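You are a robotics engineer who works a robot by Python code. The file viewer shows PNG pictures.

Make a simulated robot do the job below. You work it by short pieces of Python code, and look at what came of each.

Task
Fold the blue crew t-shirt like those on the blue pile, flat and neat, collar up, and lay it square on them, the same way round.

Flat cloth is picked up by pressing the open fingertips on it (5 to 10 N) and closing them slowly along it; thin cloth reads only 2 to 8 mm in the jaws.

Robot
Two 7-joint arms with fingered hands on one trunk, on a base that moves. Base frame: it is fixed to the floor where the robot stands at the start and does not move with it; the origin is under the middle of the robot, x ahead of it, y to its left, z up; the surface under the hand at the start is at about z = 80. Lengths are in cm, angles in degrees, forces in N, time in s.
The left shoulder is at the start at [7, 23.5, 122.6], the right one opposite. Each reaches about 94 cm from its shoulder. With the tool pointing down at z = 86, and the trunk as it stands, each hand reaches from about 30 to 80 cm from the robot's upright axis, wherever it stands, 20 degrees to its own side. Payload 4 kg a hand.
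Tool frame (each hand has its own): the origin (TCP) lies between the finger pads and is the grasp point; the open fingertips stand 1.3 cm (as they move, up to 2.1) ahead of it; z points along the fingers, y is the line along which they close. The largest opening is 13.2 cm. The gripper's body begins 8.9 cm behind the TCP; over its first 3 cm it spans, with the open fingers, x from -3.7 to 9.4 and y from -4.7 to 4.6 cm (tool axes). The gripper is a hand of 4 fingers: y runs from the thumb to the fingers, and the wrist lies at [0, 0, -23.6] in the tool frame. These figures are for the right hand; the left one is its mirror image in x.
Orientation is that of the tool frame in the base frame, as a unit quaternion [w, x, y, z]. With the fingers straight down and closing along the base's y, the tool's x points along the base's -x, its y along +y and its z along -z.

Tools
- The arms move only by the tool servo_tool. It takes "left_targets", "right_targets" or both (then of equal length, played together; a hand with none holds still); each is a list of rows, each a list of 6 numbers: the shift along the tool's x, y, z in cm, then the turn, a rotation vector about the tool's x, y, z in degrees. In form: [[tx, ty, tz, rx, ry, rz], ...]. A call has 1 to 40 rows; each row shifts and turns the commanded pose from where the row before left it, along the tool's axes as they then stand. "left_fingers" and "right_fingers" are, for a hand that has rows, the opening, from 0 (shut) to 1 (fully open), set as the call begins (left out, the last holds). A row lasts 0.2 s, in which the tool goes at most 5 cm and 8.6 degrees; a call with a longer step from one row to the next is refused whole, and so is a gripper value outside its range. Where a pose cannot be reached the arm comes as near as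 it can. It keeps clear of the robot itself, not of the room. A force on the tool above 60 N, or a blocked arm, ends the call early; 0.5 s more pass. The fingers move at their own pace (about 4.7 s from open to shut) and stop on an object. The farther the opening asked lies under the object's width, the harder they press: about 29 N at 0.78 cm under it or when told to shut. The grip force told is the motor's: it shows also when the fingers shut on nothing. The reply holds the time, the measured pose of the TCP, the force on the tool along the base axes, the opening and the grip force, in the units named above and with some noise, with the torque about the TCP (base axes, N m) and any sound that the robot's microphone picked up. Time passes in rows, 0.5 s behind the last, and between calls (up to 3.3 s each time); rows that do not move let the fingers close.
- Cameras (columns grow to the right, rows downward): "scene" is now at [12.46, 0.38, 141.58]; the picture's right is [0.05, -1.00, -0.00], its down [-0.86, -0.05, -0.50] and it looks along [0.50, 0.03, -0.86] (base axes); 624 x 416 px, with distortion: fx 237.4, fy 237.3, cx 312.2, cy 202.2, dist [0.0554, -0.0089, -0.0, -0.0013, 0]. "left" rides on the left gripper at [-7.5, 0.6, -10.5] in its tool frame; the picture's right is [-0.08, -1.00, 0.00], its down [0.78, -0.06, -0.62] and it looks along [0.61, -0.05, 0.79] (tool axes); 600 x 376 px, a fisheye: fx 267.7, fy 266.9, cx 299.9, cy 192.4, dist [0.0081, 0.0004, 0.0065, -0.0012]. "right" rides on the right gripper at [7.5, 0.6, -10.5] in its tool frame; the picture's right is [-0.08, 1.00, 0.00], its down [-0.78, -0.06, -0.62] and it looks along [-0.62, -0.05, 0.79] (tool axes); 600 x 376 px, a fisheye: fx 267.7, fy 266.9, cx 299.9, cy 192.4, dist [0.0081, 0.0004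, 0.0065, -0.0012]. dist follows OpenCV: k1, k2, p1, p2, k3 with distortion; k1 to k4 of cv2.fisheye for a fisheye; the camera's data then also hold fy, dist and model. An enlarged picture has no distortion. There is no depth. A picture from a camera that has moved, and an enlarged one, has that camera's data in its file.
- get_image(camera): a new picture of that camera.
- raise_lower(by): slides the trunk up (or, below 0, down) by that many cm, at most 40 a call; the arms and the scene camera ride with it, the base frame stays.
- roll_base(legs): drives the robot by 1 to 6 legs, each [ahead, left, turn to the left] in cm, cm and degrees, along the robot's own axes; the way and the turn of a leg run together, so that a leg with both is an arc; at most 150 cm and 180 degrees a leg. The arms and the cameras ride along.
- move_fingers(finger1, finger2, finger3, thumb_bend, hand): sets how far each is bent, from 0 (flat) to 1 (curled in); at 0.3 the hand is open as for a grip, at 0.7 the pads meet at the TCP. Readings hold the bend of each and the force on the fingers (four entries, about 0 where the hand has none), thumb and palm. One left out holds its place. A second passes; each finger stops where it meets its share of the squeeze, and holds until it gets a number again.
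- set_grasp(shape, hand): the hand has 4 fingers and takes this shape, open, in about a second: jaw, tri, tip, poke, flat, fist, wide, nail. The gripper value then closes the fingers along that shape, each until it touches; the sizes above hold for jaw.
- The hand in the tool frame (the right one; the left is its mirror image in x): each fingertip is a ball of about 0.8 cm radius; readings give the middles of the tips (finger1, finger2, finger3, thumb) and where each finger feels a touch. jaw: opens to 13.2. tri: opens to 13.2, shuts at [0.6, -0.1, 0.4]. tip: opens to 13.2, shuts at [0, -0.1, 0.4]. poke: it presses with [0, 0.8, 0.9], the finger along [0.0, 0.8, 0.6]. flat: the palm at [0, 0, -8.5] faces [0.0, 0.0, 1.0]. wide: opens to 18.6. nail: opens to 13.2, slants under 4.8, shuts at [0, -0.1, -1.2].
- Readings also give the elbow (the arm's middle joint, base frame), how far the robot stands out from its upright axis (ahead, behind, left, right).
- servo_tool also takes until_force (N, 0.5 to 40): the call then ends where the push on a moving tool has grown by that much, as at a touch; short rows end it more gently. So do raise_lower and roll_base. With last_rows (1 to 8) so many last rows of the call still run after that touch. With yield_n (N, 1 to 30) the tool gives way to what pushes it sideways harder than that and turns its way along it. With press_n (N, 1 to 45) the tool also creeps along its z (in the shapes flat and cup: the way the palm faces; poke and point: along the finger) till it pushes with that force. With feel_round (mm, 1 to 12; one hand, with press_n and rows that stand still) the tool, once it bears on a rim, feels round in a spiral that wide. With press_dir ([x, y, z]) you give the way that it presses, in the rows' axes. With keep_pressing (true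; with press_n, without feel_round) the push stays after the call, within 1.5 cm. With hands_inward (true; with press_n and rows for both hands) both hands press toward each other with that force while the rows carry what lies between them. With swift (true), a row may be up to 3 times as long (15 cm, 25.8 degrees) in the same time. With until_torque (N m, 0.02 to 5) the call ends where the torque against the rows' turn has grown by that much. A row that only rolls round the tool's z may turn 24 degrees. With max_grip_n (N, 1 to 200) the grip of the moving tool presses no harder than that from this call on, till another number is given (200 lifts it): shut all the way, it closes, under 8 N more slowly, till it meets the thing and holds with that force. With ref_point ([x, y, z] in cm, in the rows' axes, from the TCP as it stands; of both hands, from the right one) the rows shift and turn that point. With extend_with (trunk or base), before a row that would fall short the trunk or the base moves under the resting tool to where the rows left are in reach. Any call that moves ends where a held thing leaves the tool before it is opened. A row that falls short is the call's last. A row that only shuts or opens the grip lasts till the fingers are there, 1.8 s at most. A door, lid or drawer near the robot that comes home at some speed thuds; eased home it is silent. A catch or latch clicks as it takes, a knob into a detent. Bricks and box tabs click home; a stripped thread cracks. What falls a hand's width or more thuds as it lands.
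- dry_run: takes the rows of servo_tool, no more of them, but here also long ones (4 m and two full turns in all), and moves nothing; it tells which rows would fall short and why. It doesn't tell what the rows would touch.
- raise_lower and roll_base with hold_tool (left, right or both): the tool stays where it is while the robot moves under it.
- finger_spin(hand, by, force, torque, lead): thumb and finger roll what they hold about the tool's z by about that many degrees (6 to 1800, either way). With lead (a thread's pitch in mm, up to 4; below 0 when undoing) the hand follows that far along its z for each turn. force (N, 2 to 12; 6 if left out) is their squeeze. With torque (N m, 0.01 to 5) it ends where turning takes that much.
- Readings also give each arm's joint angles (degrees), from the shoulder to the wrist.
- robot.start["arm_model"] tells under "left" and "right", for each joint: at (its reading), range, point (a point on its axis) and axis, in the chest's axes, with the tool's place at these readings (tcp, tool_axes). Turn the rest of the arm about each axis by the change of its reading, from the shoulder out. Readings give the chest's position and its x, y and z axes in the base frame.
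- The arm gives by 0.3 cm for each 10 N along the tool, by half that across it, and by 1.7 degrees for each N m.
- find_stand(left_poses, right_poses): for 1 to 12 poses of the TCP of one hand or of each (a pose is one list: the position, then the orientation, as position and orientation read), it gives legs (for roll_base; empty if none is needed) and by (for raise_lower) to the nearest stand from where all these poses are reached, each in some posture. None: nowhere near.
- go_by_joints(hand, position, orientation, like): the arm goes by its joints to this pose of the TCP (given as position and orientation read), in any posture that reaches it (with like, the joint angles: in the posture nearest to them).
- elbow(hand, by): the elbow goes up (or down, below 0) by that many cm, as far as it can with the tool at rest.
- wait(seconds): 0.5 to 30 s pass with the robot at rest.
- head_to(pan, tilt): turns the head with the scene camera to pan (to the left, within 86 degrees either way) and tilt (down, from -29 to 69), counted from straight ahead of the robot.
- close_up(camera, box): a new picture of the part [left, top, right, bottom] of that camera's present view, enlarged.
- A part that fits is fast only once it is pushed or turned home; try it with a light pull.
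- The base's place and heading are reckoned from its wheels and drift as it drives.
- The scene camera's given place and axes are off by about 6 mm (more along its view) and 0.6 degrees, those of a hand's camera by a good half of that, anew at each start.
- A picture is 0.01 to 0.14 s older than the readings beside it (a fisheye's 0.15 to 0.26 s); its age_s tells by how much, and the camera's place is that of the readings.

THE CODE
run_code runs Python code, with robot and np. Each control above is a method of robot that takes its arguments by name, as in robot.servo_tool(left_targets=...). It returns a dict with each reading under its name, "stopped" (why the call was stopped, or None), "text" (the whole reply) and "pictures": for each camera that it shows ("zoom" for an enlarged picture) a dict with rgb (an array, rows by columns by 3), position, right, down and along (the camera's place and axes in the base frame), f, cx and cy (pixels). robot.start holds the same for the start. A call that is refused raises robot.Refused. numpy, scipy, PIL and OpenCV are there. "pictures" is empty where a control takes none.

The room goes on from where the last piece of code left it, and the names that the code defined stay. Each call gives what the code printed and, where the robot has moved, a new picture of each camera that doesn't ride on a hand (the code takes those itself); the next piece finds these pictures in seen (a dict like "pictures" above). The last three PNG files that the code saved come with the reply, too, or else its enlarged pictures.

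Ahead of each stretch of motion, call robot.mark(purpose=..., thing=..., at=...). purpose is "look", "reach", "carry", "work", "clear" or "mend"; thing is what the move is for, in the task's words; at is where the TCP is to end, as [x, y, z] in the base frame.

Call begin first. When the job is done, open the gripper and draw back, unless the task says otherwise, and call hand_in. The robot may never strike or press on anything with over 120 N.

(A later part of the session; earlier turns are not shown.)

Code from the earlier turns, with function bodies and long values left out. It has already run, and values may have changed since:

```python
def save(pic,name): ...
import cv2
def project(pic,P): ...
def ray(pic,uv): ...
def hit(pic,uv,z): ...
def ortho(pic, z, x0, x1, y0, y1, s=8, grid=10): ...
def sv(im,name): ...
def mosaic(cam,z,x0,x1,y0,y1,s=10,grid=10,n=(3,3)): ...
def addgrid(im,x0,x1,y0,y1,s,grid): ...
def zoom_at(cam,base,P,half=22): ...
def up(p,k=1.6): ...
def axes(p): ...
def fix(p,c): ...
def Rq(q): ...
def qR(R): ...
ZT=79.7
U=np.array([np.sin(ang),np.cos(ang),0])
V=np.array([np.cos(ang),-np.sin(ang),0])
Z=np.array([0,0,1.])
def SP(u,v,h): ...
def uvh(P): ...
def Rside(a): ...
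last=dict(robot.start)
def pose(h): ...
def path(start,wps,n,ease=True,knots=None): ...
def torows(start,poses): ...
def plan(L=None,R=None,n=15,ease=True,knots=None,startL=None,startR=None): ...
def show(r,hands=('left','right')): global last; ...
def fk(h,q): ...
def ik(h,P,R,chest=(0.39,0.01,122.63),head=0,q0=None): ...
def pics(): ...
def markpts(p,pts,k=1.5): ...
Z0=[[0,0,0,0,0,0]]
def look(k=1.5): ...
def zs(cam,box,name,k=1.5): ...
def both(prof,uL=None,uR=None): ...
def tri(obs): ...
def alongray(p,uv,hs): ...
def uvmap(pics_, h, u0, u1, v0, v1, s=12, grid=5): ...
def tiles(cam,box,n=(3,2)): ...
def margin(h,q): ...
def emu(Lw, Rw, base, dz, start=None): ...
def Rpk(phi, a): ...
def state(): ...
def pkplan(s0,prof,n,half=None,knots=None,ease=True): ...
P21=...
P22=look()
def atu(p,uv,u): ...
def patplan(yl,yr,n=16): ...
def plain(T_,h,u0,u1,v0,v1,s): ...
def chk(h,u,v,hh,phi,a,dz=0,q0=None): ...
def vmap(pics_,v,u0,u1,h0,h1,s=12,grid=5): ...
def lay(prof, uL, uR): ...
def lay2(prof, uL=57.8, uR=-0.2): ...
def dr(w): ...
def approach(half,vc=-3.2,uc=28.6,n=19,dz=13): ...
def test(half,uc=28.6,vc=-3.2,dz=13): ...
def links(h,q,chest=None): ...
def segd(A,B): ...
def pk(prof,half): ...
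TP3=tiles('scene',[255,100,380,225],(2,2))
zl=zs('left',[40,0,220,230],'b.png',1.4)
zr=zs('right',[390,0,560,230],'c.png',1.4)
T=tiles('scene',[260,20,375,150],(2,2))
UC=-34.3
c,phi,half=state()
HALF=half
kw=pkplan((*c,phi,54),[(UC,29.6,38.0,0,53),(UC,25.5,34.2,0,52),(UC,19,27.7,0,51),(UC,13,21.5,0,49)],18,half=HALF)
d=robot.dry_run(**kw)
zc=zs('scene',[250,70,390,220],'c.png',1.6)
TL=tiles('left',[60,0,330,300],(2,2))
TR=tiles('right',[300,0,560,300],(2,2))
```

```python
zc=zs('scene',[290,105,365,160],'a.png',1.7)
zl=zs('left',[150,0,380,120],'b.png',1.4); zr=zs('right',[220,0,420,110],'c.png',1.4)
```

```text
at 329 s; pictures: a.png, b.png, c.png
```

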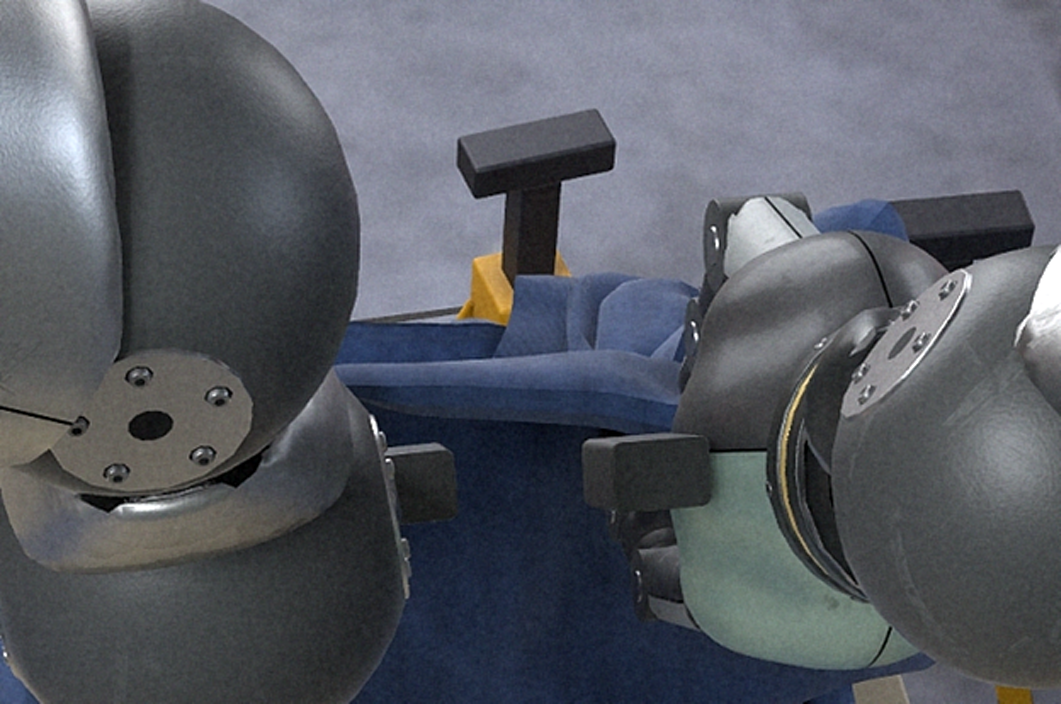

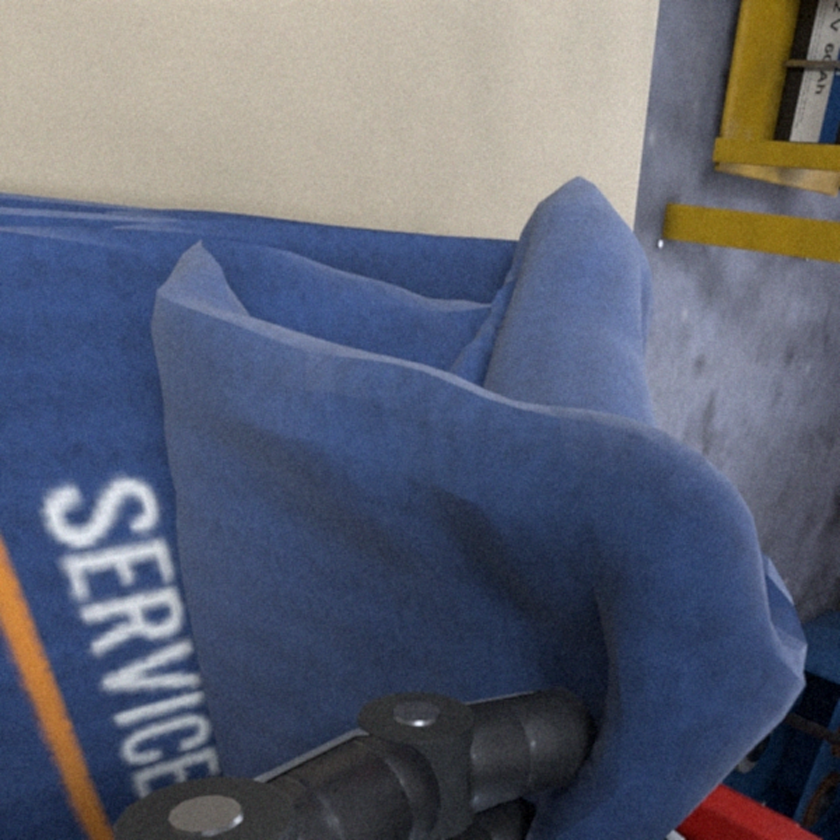

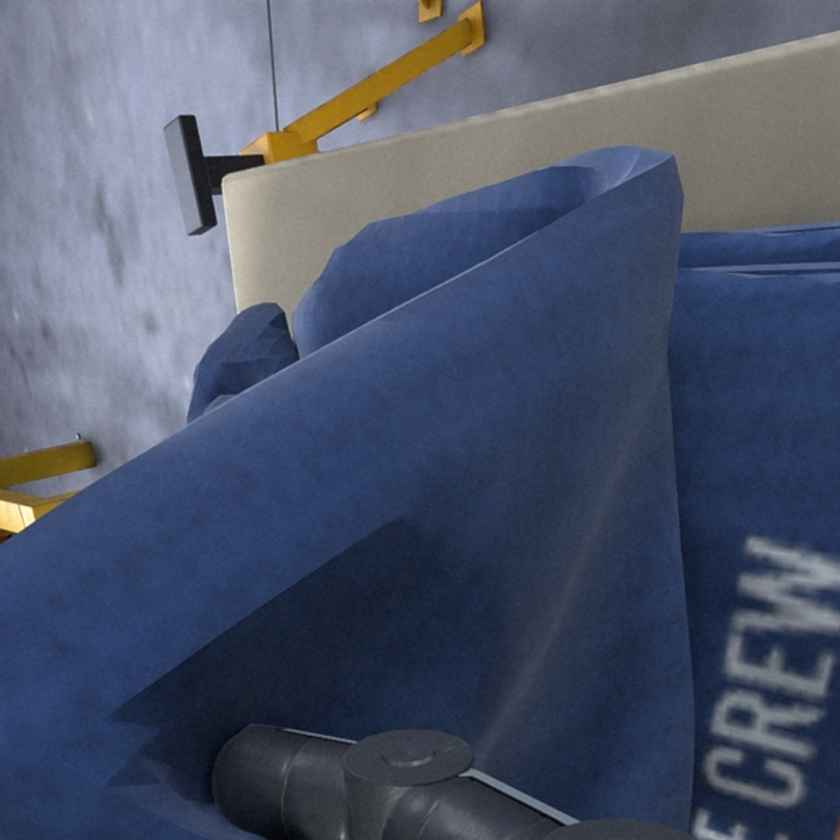

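```python
c,phi,half=state(); HALF=half
kw=pkplan((*c,phi,49),[(UC,8.5,16.5,0,47),(UC,4.6,11.8,0,46),(UC,2.3,9.0,0,45)],12,half=HALF)
d=robot.dry_run(**kw); print(d['text'].split('\n')[0][:200]); assert d['text'].startswith('every row')
r=show(robot.servo_tool(**kw)); print(state())
P42=look(); zc=zs('scene',[255,105,385,225],'c.png',1.7)
T42=tiles('scene',[255,100,380,225],(2,2))
sv(np.hstack([uvmap(TP3,4.6,-55,-12,-6,44,s=13),uvmap(T42,7,-55,-12,-6,44,s=13)]),'b.png')
```

```text
every row is in reach
t 332.0 stopped None
left pos [61.67, -59.43, 88.68] uvh [-27.6   2.3   9. ] F [-0.6, -1.8, -0.2] w 0.57 grip 28.5 ff [0.0, 0.1, 0.1, 0.0, 0.0, 0.0] q [83.8, 4.8, -125.6, 92.2, -51.3, -53.0, 0.9]
right pos [60.44, -72.73, 88.78] uvh [-41.    2.3   9.1] F [0.4, 1.9, -0.4] w 0.27 grip 28.8 ff [0.0, 0.0, 0.0, 0.0, 0.0, 0.1] q [83.2, 31.4, -127.0, 102.6, -18.4, -50.6, -47.8]
(array([-34.31055853,   2.32422001,   9.03      ]), np.float64(-0.08375323913616489), np.float64(6.678564591287562))
at 332 s; pictures: scene, a.png, c.png, b.png
```

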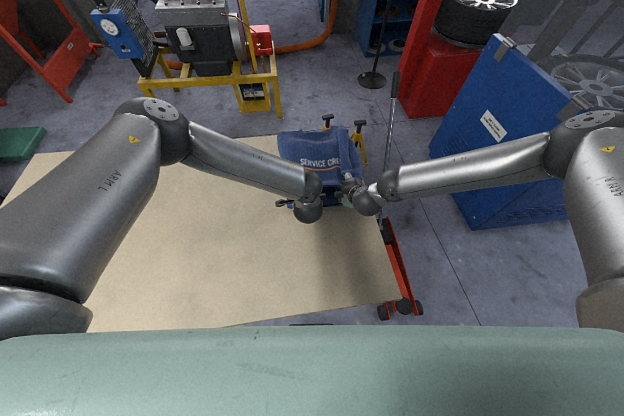

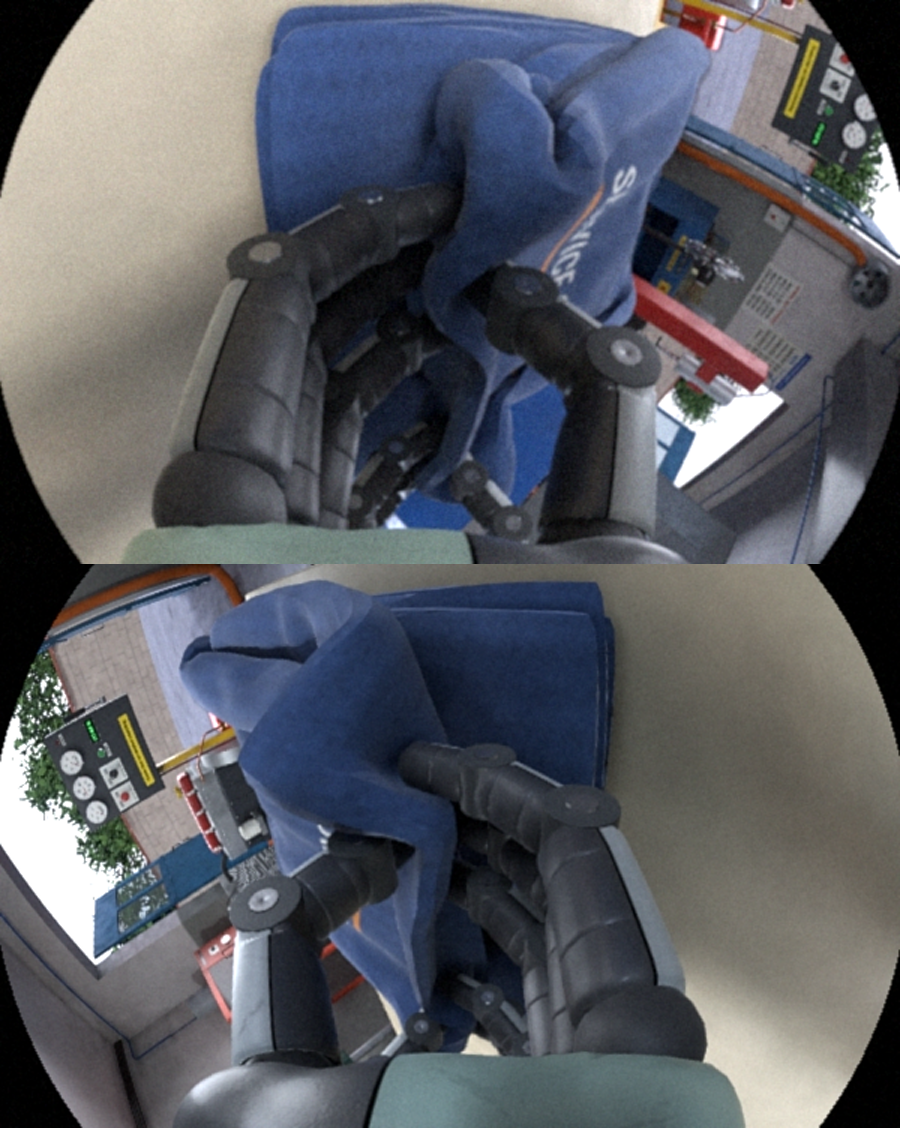

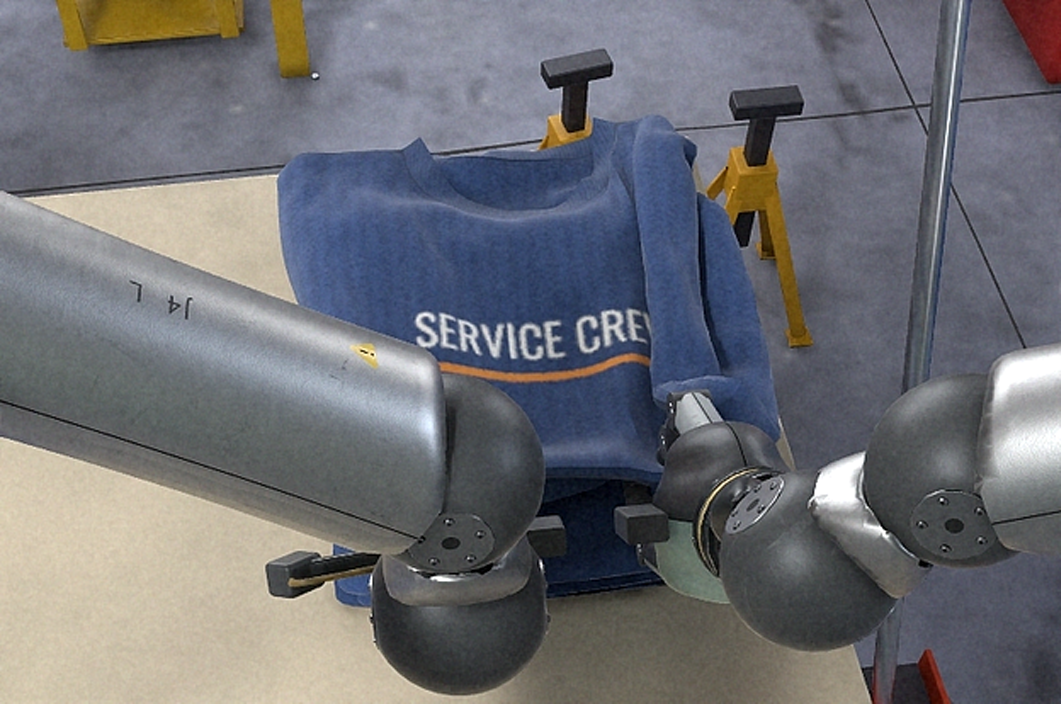

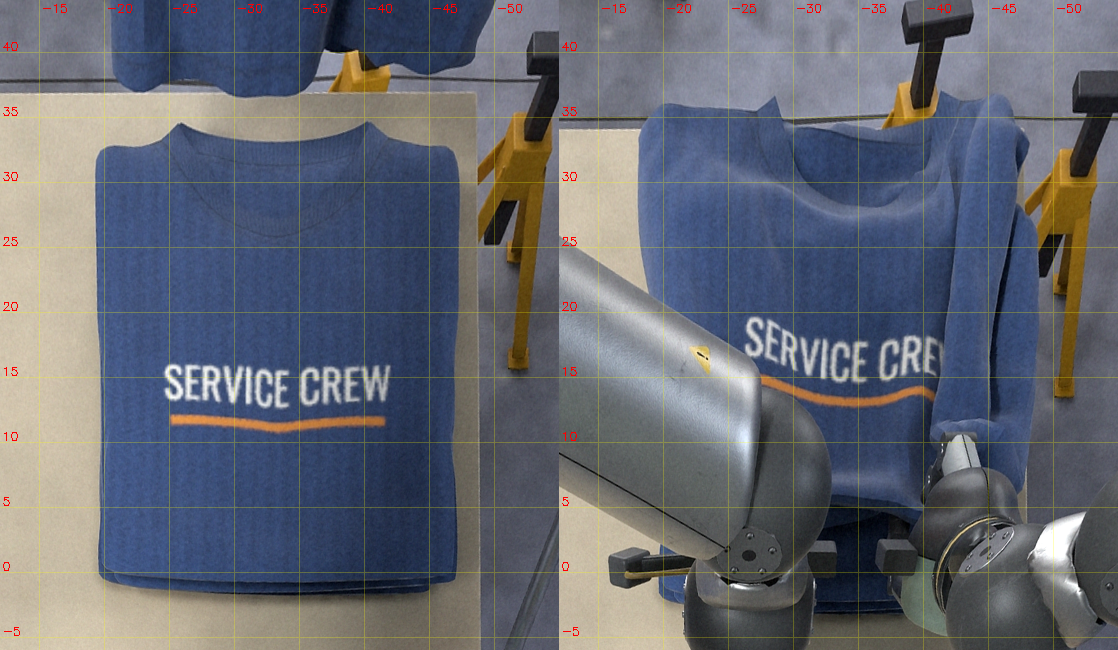

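```python
zr=zs('right',[100,0,330,220],'a.png',1.5)
zc=zs('scene',[315,115,375,195],'b.png',1.6)
zl=zs('left',[270,0,490,250],'c.png',1.5)
print(last['right_bend'],last['right_fingertips'],last['left_bend'],last['left_fingertips'])
```

```text
[0.76, 0.71, 0.74, 0.65] [[2.31, -0.52, 0.14], [-0.1, 0.48, 0.67], [-2.27, -0.35, 0.36], [-0.01, -1.61, 0.27]] [0.74, 0.7, 0.76, 0.66] [[-2.36, 0.09, 0.13], [0.04, 0.71, 0.6], [2.37, -0.58, 0.29], [0.0, -1.43, 0.17]]
at 332 s; pictures: a.png, b.png, c.png
```

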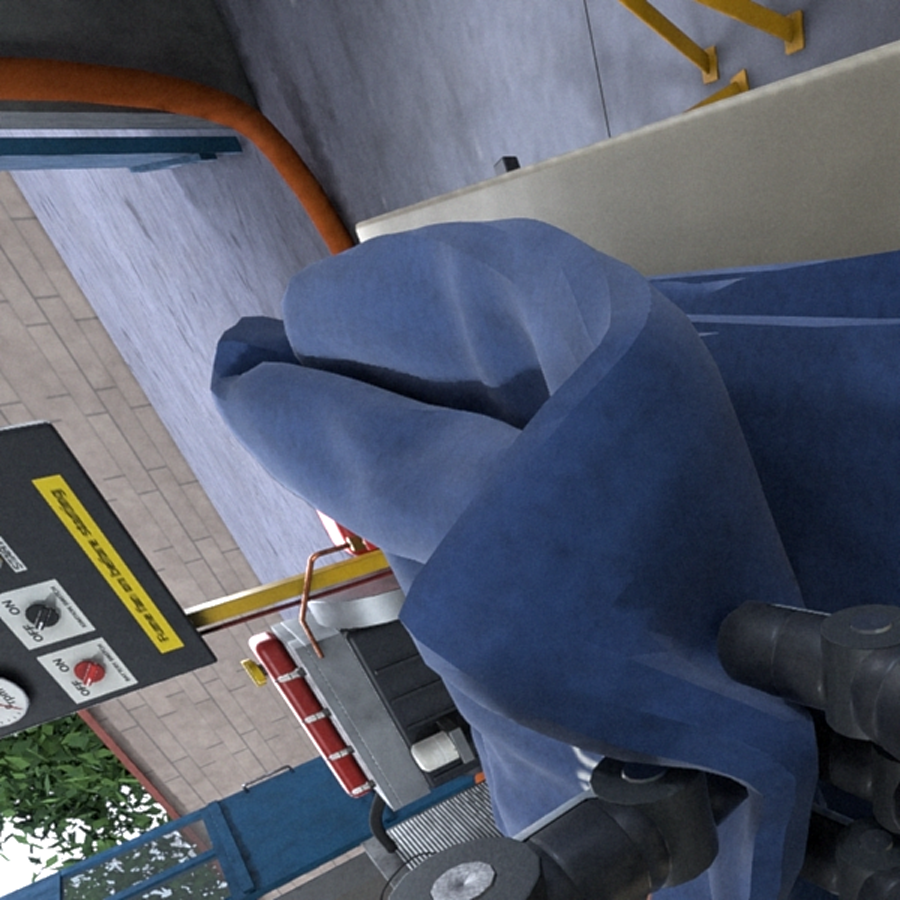

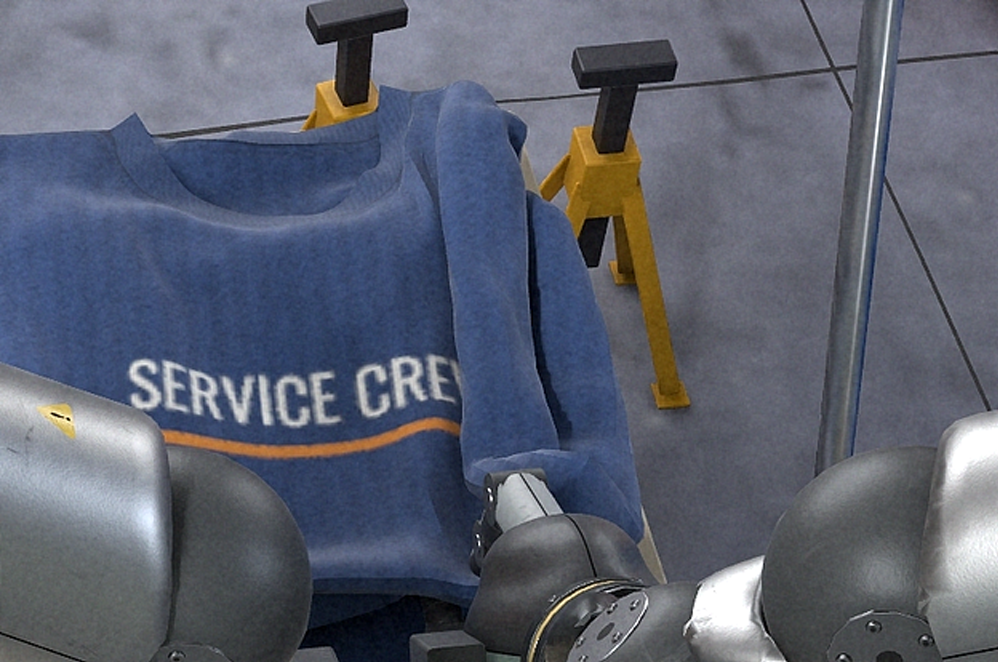

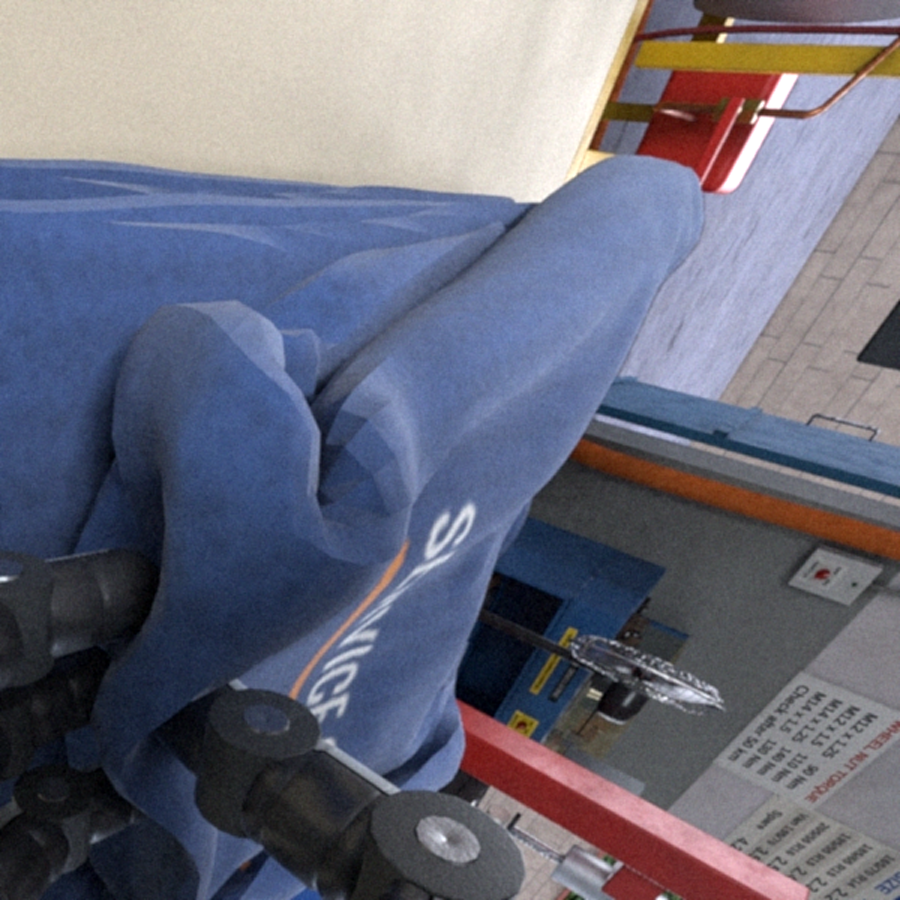

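```python
zc2=robot.close_up(camera='scene',box=[255,105,385,225])['pictures']['zoom']
for nm,obs in [('R shoulder top',[(zr,np.array([213,385])/1.5),(zc,np.array([465,82])/1.6)]),('R shoulder low',[(zr,np.array([245,318])/1.5),(zc,np.array([525,125])/1.6)]),('R hem corner',[(zr,np.array([287,290])/1.5),(zc,np.array([535,192])/1.6)]),('apex',[(zr,np.array([402,620])/1.5),(zc,np.array([472,465])/1.6)]),('hem knee',[(zr,np.array([640,275])/1.5),(zc,np.array([641,520])/1.6)]),('L shoulder',[(zl,np.array([697,178])/1.5),(zc2,np.array([292,157])/1.7)]),('S',[(zl,np.array([458,505])/1.5),(zc2,np.array([418,325])/1.7)]),('orange L',[(zl,np.array([403,545])/1.5),(zc2,np.array([432,366])/1.7)])]:
    X,e=tri(obs); print(nm,uvh(X).round(1),e)
```

```text
R shoulder top [-45.7  33.5  10.1] [0.91, 0.91]
R shoulder low [-48.   31.5   8.5] [0.46, 0.46]
R hem corner [-48.3  28.2   7.4] [0.85, 0.85]
apex [-41.7   9.1  11.7] [2.09, 2.09]
hem knee [-48.2   7.8   6.6] [0.34, 0.34]
L shoulder [-19.5  35.7   6.9] [0.11, 0.11]
S [-26.8  15.9   9.4] [0.51, 0.51]
orange L [-27.2  12.5   9.5] [0.36, 0.36]
at 332 s; pictures: 964_zoom.png
```

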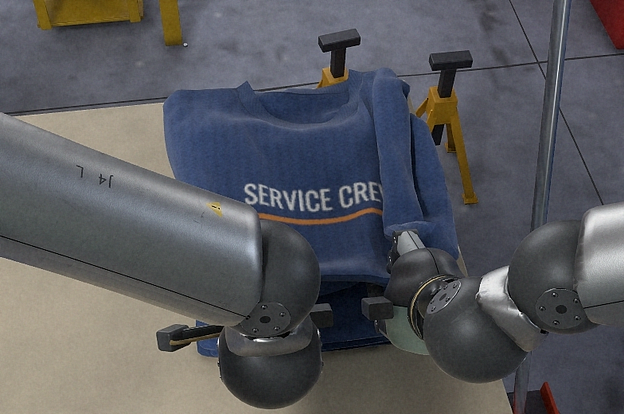

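```python
def intool(h,pic,px,ds=(8,10,12,14,16)):
    p,R=pose(h); o=np.array(pic['position']); d=ray(pic,np.array([px]))[0]
    return [(k,R.inv().apply(o+d*k-p).round(1).tolist()) for k in ds]
zr2=zs('right',[140,60,360,300],'a.png',1.5); zl2=zs('left',[240,20,440,280],'b.png',1.5)
print('apex',intool('right',zr,np.array([402,620])/1.5))
print('ridge at pinch',intool('right',zr,np.array([790,790])/1.5))
print('ridge mid',intool('right',zr,np.array([560,735])/1.5))
print('L outer',intool('left',zl,np.array([200,305])/1.5))
print('L upper',intool('left',zl,np.array([395,550])/1.5))
```

```text
apex [(8, [4.9, -3.4, -4.1]), (10, [4.3, -4.5, -2.5]), (12, [3.7, -5.5, -0.9]), (14, [3.1, -6.6, 0.7]), (16, [2.5, -7.6, 2.3])]
ridge at pinch [(8, [2.6, 0.2, -4.1]), (10, [1.3, 0.0, -2.5]), (12, [0.1, -0.1, -1.0]), (14, [-1.1, -0.2, 0.6]), (16, [-2.3, -0.4, 2.2])]
ridge mid [(8, [3.5, -2.3, -4.2]), (10, [2.6, -3.0, -2.6]), (12, [1.6, -3.8, -1.0]), (14, [0.6, -4.5, 0.6]), (16, [-0.4, -5.3, 2.2])]
L outer [(8, [-6.7, -0.1, -2.5]), (10, [-6.5, -0.3, -0.6]), (12, [-6.4, -0.5, 1.4]), (14, [-6.2, -0.6, 3.4]), (16, [-6.0, -0.8, 5.4])]
L upper [(8, [-4.7, -2.5, -3.6]), (10, [-4.0, -3.2, -1.9]), (12, [-3.4, -4.0, -0.2]), (14, [-2.7, -4.8, 1.6]), (16, [-2.0, -5.5, 3.3])]
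at 332 s; pictures: a.png, b.png
```

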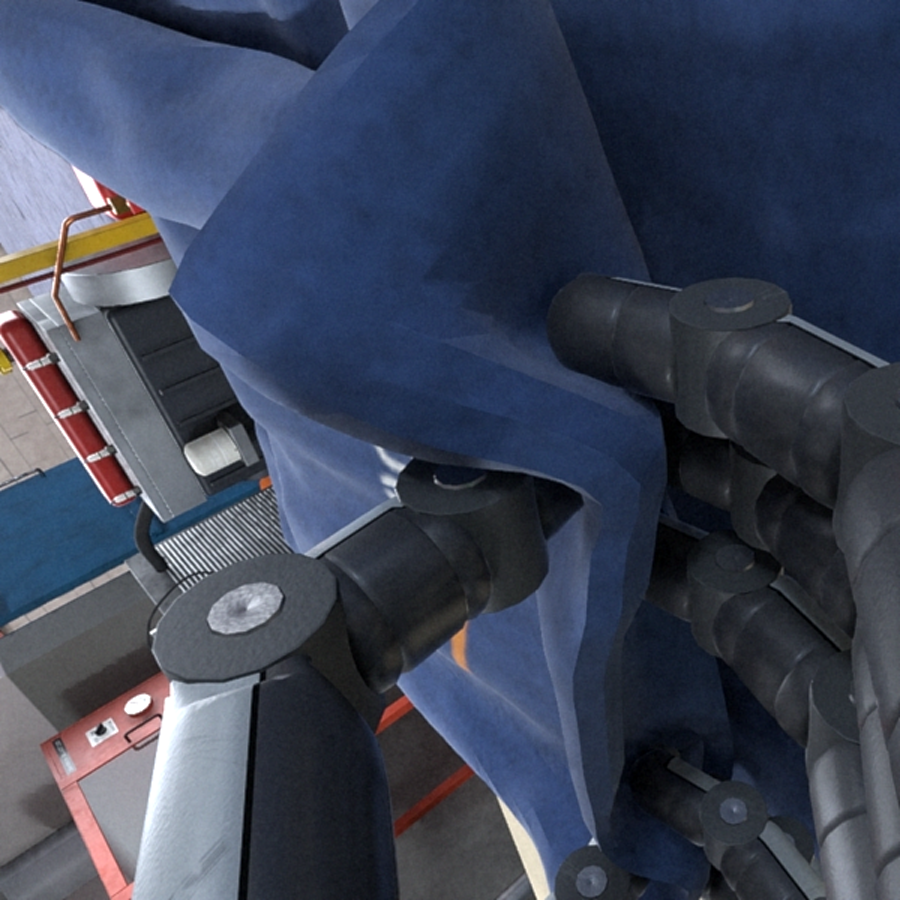

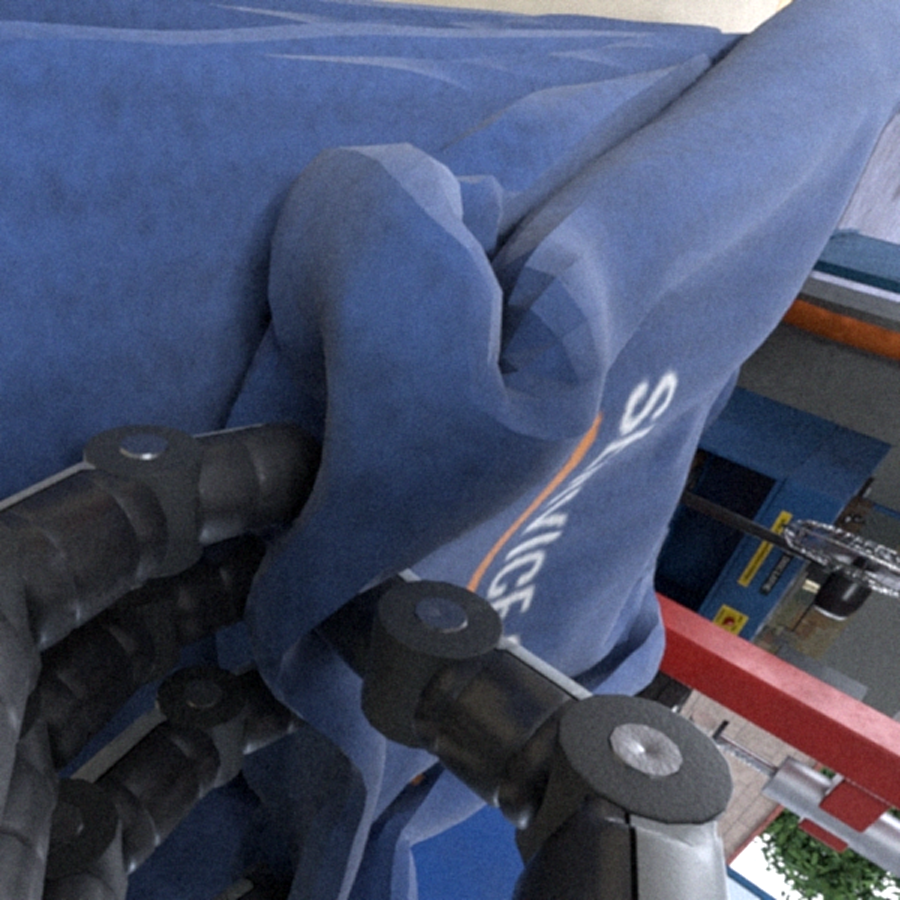

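```python
p,R=pose('right')
robot.mark(purpose='mend',thing='folded blue t-shirt: slide the grip out along the fold to flatten the curled corner',at=list(np.round(p-3.2*U,1)))
rows=Z0*3+[[x,0,z,0,0,0] for x,z in [(0.2,0.05),(0.4,0.05),(0.55,0.05),(0.6,0.05),(0.6,0.05),(0.5,0.05),(0.35,0)]]
print(R.apply([1,0,0])@U)
r=show(robot.servo_tool(right_targets=rows,right_fingers=0.10,until_force=6))
P=look(); zr2=zs('right',[140,30,380,300],'b.png',1.5); zc=zs('scene',[255,105,385,225],'c.png',1.7)
```

```text
-0.999983850891417
t 335.8 stopped None
left pos [61.69, -59.42, 88.65] uvh [-27.6   2.4   9. ] F [-0.3, -0.5, -0.7] w 0.57 grip 28.8 ff [0.1, 0.0, 0.1, 0.1, 0.1, 0.1] q [83.8, 4.7, -125.7, 92.1, -51.1, -53.0, 0.8]
right pos [60.44, -75.92, 88.54] uvh [-44.2   2.6   8.8] F [-0.1, 0.4, 0.0] w 0.92 grip 0.6 ff [0.0, 0.0, 0.1, 0.0, 0.1, 0.0] q [81.8, 36.6, -126.2, 102.2, -13.8, -47.9, -54.9]
at 336 s; pictures: scene, a.png, b.png, c.png
```

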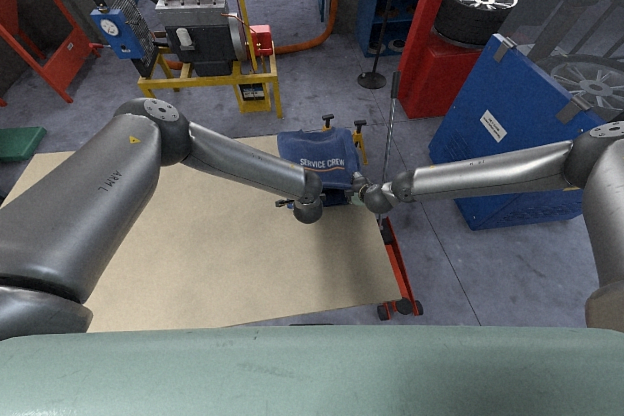

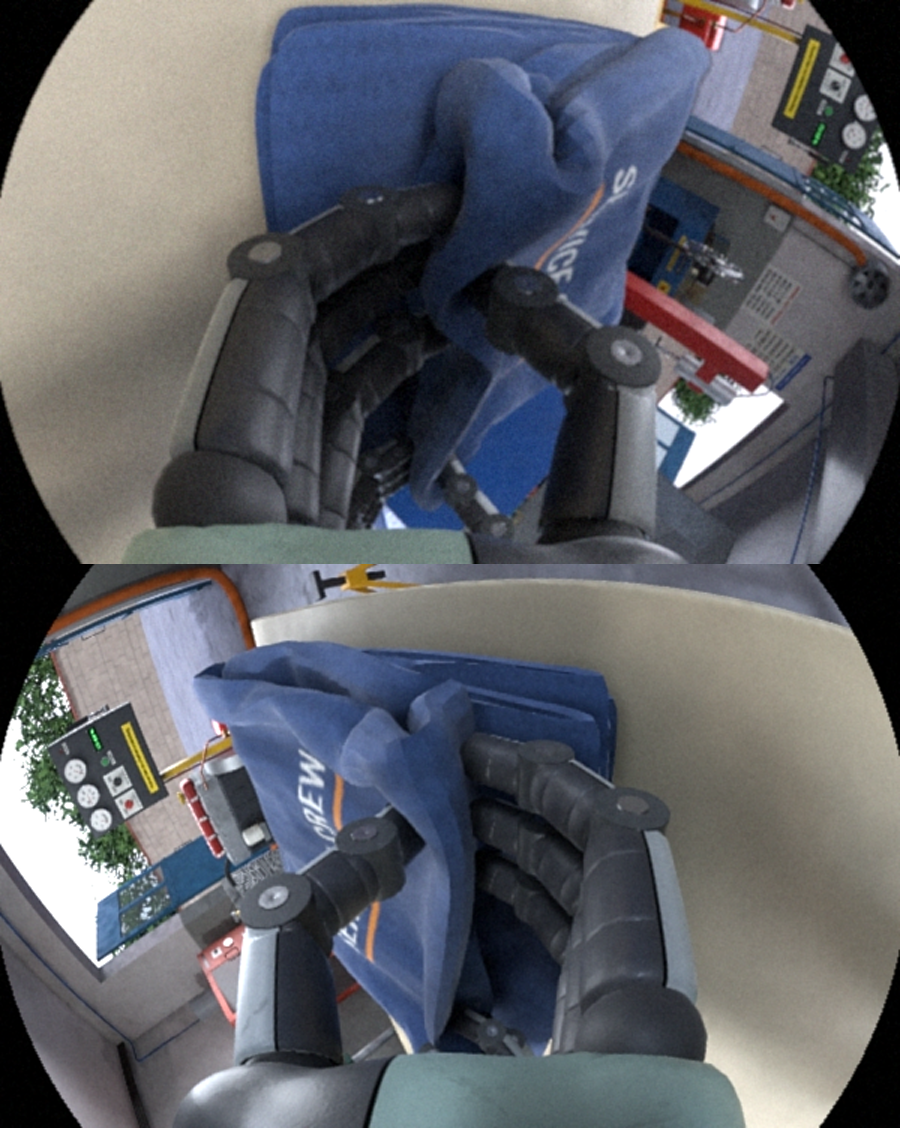

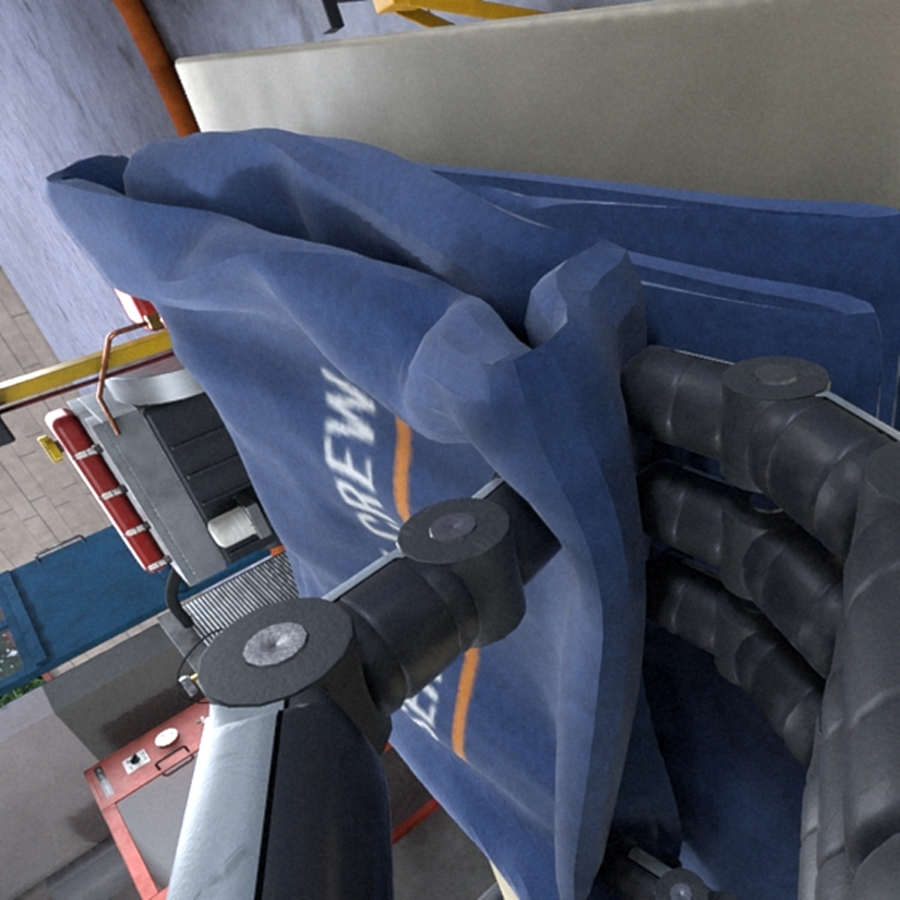

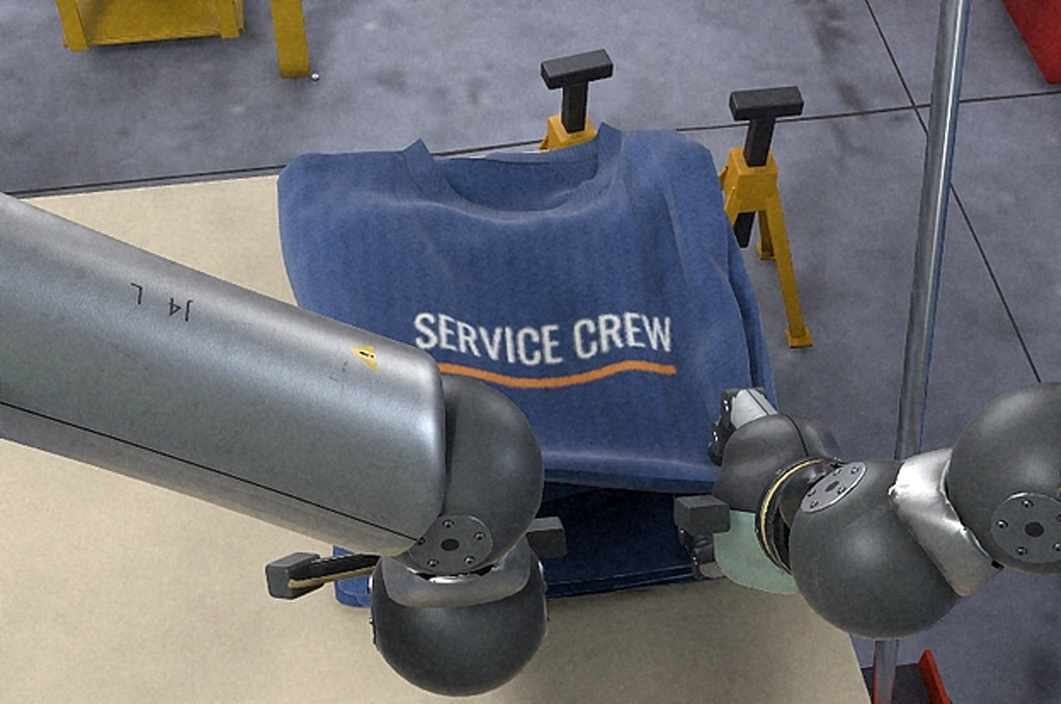

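```python
T43=tiles('scene',[255,100,380,225],(2,2))
def outline(im,u0=-55,u1=-12,v0=-6,v1=44,s=13):
    im=im.copy(); pts=[(-19.5,-0.6),(-47.1,-0.6),(-47.2,32.6),(-42,33),(-40.2,34.5),(-38,33.3),(-28,33.3),(-25.8,34.5),(-24,33),(-19.3,32.6)]
    q=np.array([[(u1-u)*s,(v1-v)*s] for u,v in pts],np.int32); cv2.polylines(im,[q],True,(255,60,60),1); return im
sv(np.hstack([outline(uvmap(T43,6.5,-55,-12,-6,44,s=13)),outline(uvmap(T43,8.5,-55,-12,-6,44,s=13))]),'b.png')
zc2=robot.close_up(camera='scene',box=[255,105,385,225])['pictures']['zoom']
for nm,obs in [('R shoulder',[(zr2,np.array([48,180])/1.5),(zc2,np.array([675,131])/1.7)]),('W',[(zr2,np.array([325,372])/1.5),(zc2,np.array([668,317])/1.7)]),('orange R',[(zr2,np.array([402,420])/1.5),(zc2,np.array([675,370])/1.7)]),('orange L',[(zr2,np.array([460,755])/1.5),(zc2,np.array([432,366])/1.7)])]:
    X,e=tri(obs); print(nm,uvh(X).round(1),e)
sv(up(zc2,1.7),'c.png')
```

```text
R shoulder [-47.4  33.6   8.7] [0.98, 0.98]
W [-43.   17.3   6.9] [0.14, 0.14]
orange R [-42.5  12.9   6.8] [0.13, 0.13]
orange L [-26.9  13.7   8.3] [0.09, 0.09]
at 336 s; pictures: b.png, c.png
```

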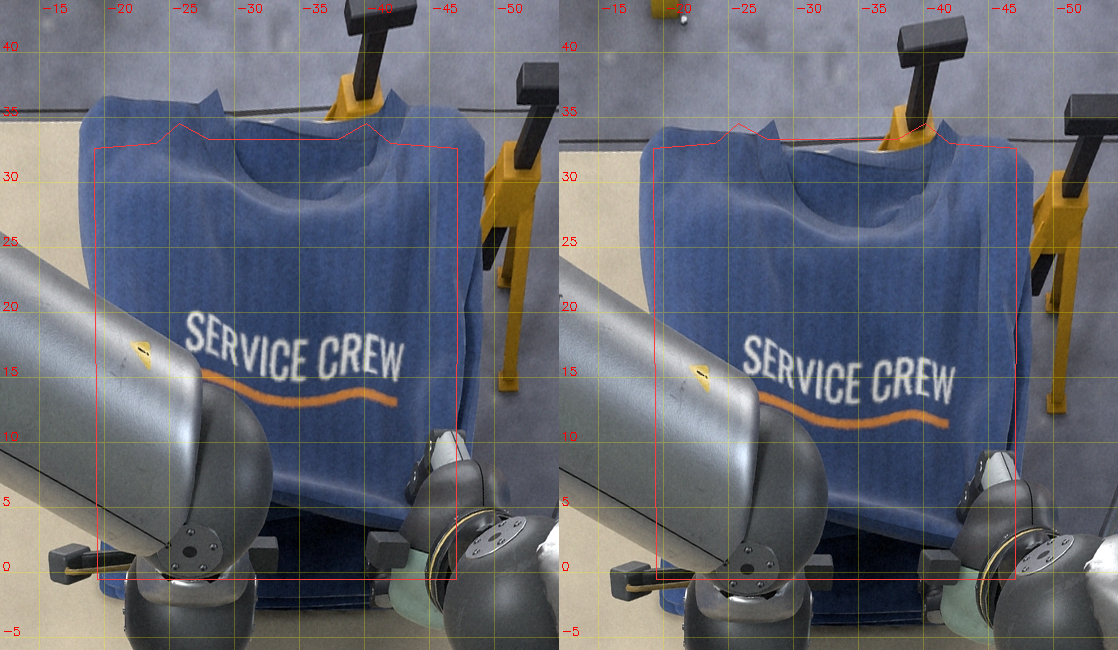

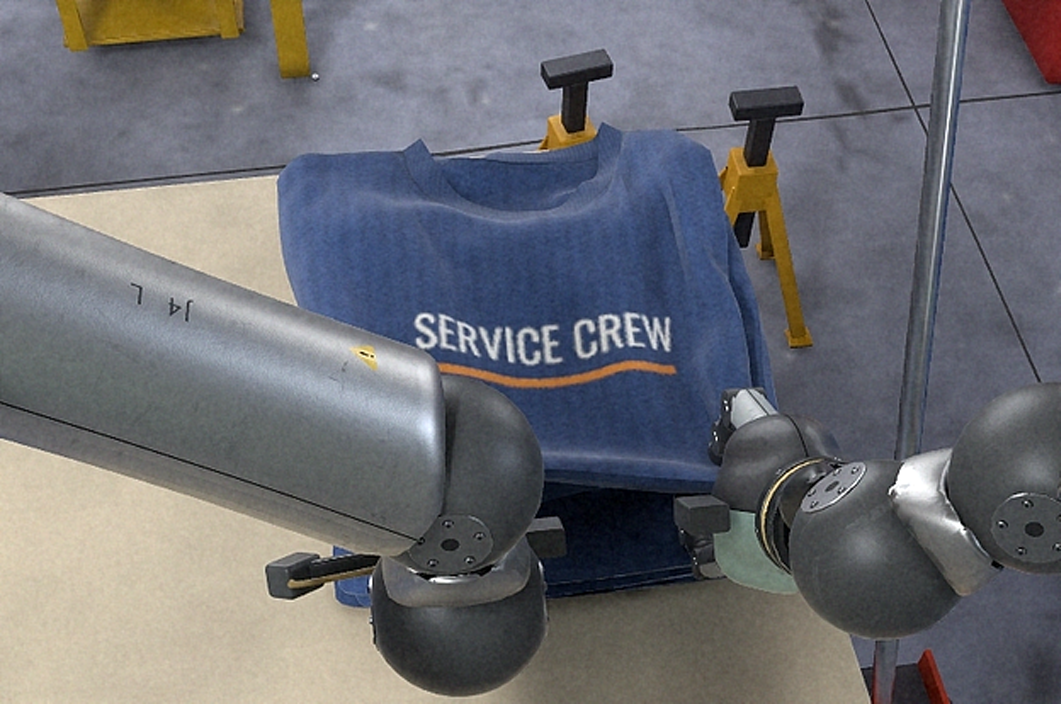

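```python
def atv(pic,px,v):
    o=uvh(np.array(pic['position'])); d=ray(pic,np.array([px],float))[0]; dd=np.array([d@U,d@V,d@Z]); return (o+dd*(v-o[1])/dd[1]).round(1)
def vplane(pics_,v,u0=-55,u1=-12,h0=0,h1=14,s=24): return vmap(pics_,v,u0,u1,h0,h1,s,grid=2)
TL=tiles('left',[290,0,490,300],(2,2)); TR=tiles('right',[110,0,310,300],(2,2))
old=vplane([P21['left']],28); oldr=vplane([P21['right']],28)
sv(np.vstack([vplane(TL,28),vplane(TR,28)]),'a.png'); sv(np.vstack([old,oldr]),'b.png'); sv(np.vstack([vplane([P22['left']],28),vplane([P22['right']],28)]),'c.png')
print(uvh(np.array(TL[0]['position'])).round(1),uvh(np.array(TR[0]['position'])).round(1),uvh(np.array(P21['left']['position'])).round(1),uvh(np.array(P22['left']['position'])).round(1))
```

```text
[-19.3  -5.   15.5] [-51.6  -5.4  15.7] [-18.3  -4.7  13.1] [-17.9 -15.8  21. ]
at 336 s; pictures: a.png, b.png, c.png
```

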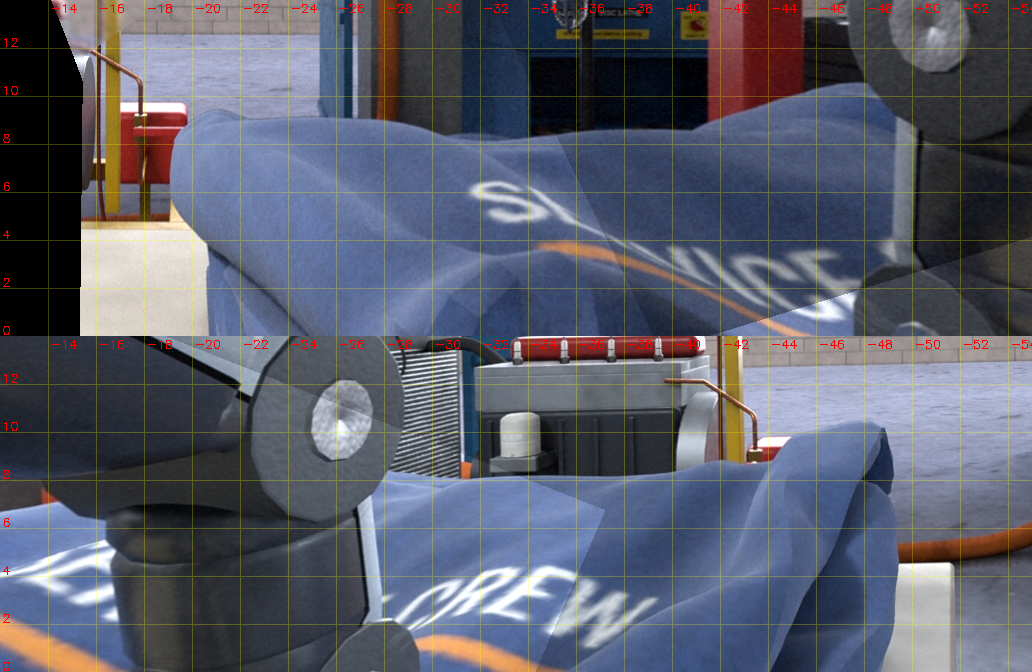

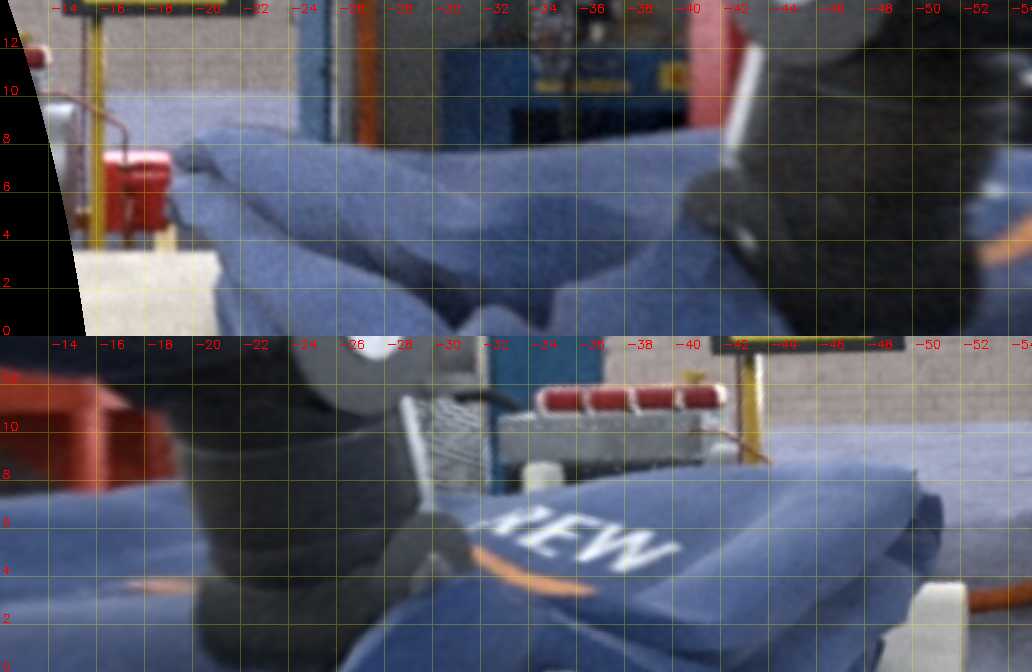

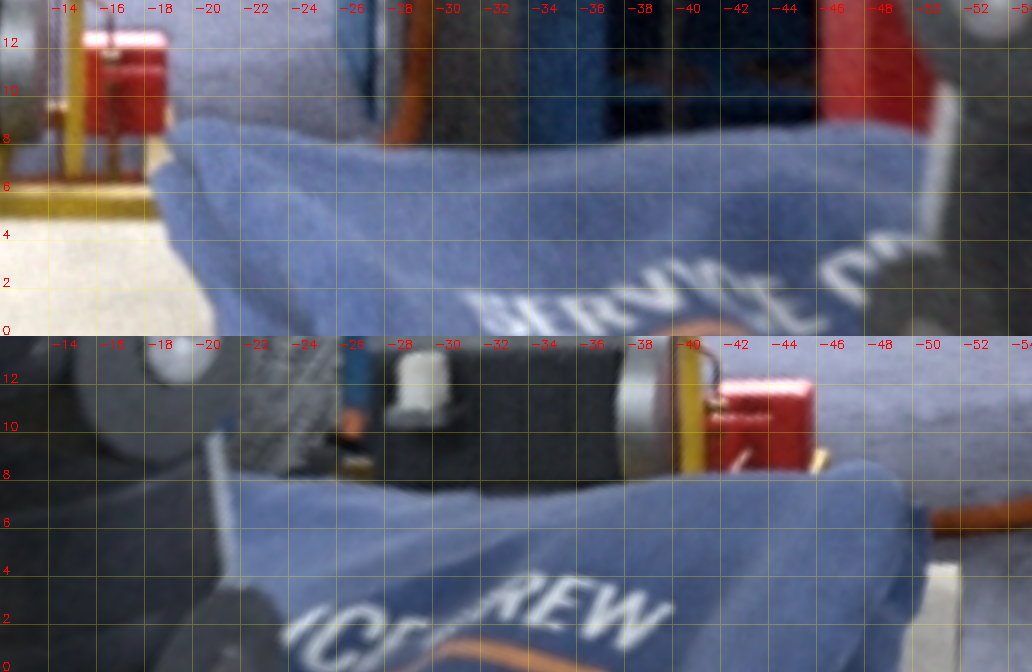

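```python
r=show(robot.servo_tool(right_targets=Z0*4,right_fingers=0),('right',))
p,R=pose('left'); tgt=p+2.8*U+0.45*R.apply([0,0,1])
robot.mark(purpose='mend',thing='folded blue t-shirt: slide the left grip out to its corner',at=list(np.round(tgt,1)))
kw=plan(L=[(tgt,Rpk(0,45))],n=7)
r=show(robot.servo_tool(left_targets=Z0*3+list(kw['left_targets']),left_fingers=0.11,until_force=6))
P=look(); zl2=zs('left',[220,20,480,300],'b.png',1.5); zc=zs('scene',[255,105,385,225],'c.png',1.7)
```

```text
t 337.0 stopped None
right pos [60.45, -75.88, 88.53] uvh [-44.1   2.6   8.8] F [0.1, 0.6, -0.3] w 0.7 grip 29.3 ff [0.0, 0.0, 0.0, 0.0, 0.0, 0.0] q [81.8, 36.5, -126.1, 102.2, -14.0, -47.9, -54.8]
t 340.9 stopped None
left pos [62.26, -56.67, 88.34] uvh [-24.8   2.7   8.6] F [-1.0, -0.6, 0.8] w 1.46 grip 0.1 ff [0.2, 0.2, 0.8, 0.0, 0.1, 0.0] q [82.1, 5.6, -123.5, 90.9, -58.9, -53.3, 4.6]
right pos [60.45, -75.88, 88.54] uvh [-44.1   2.6   8.8] F [0.0, 0.4, -0.5] w 0.7 grip 29.0 ff [0.1, 0.1, 0.0, 0.0, 0.0, 0.1] q [81.8, 36.5, -126.2, 102.2, -13.9, -47.9, -54.9]
at 341 s; pictures: scene, a.png, b.png, c.png
```

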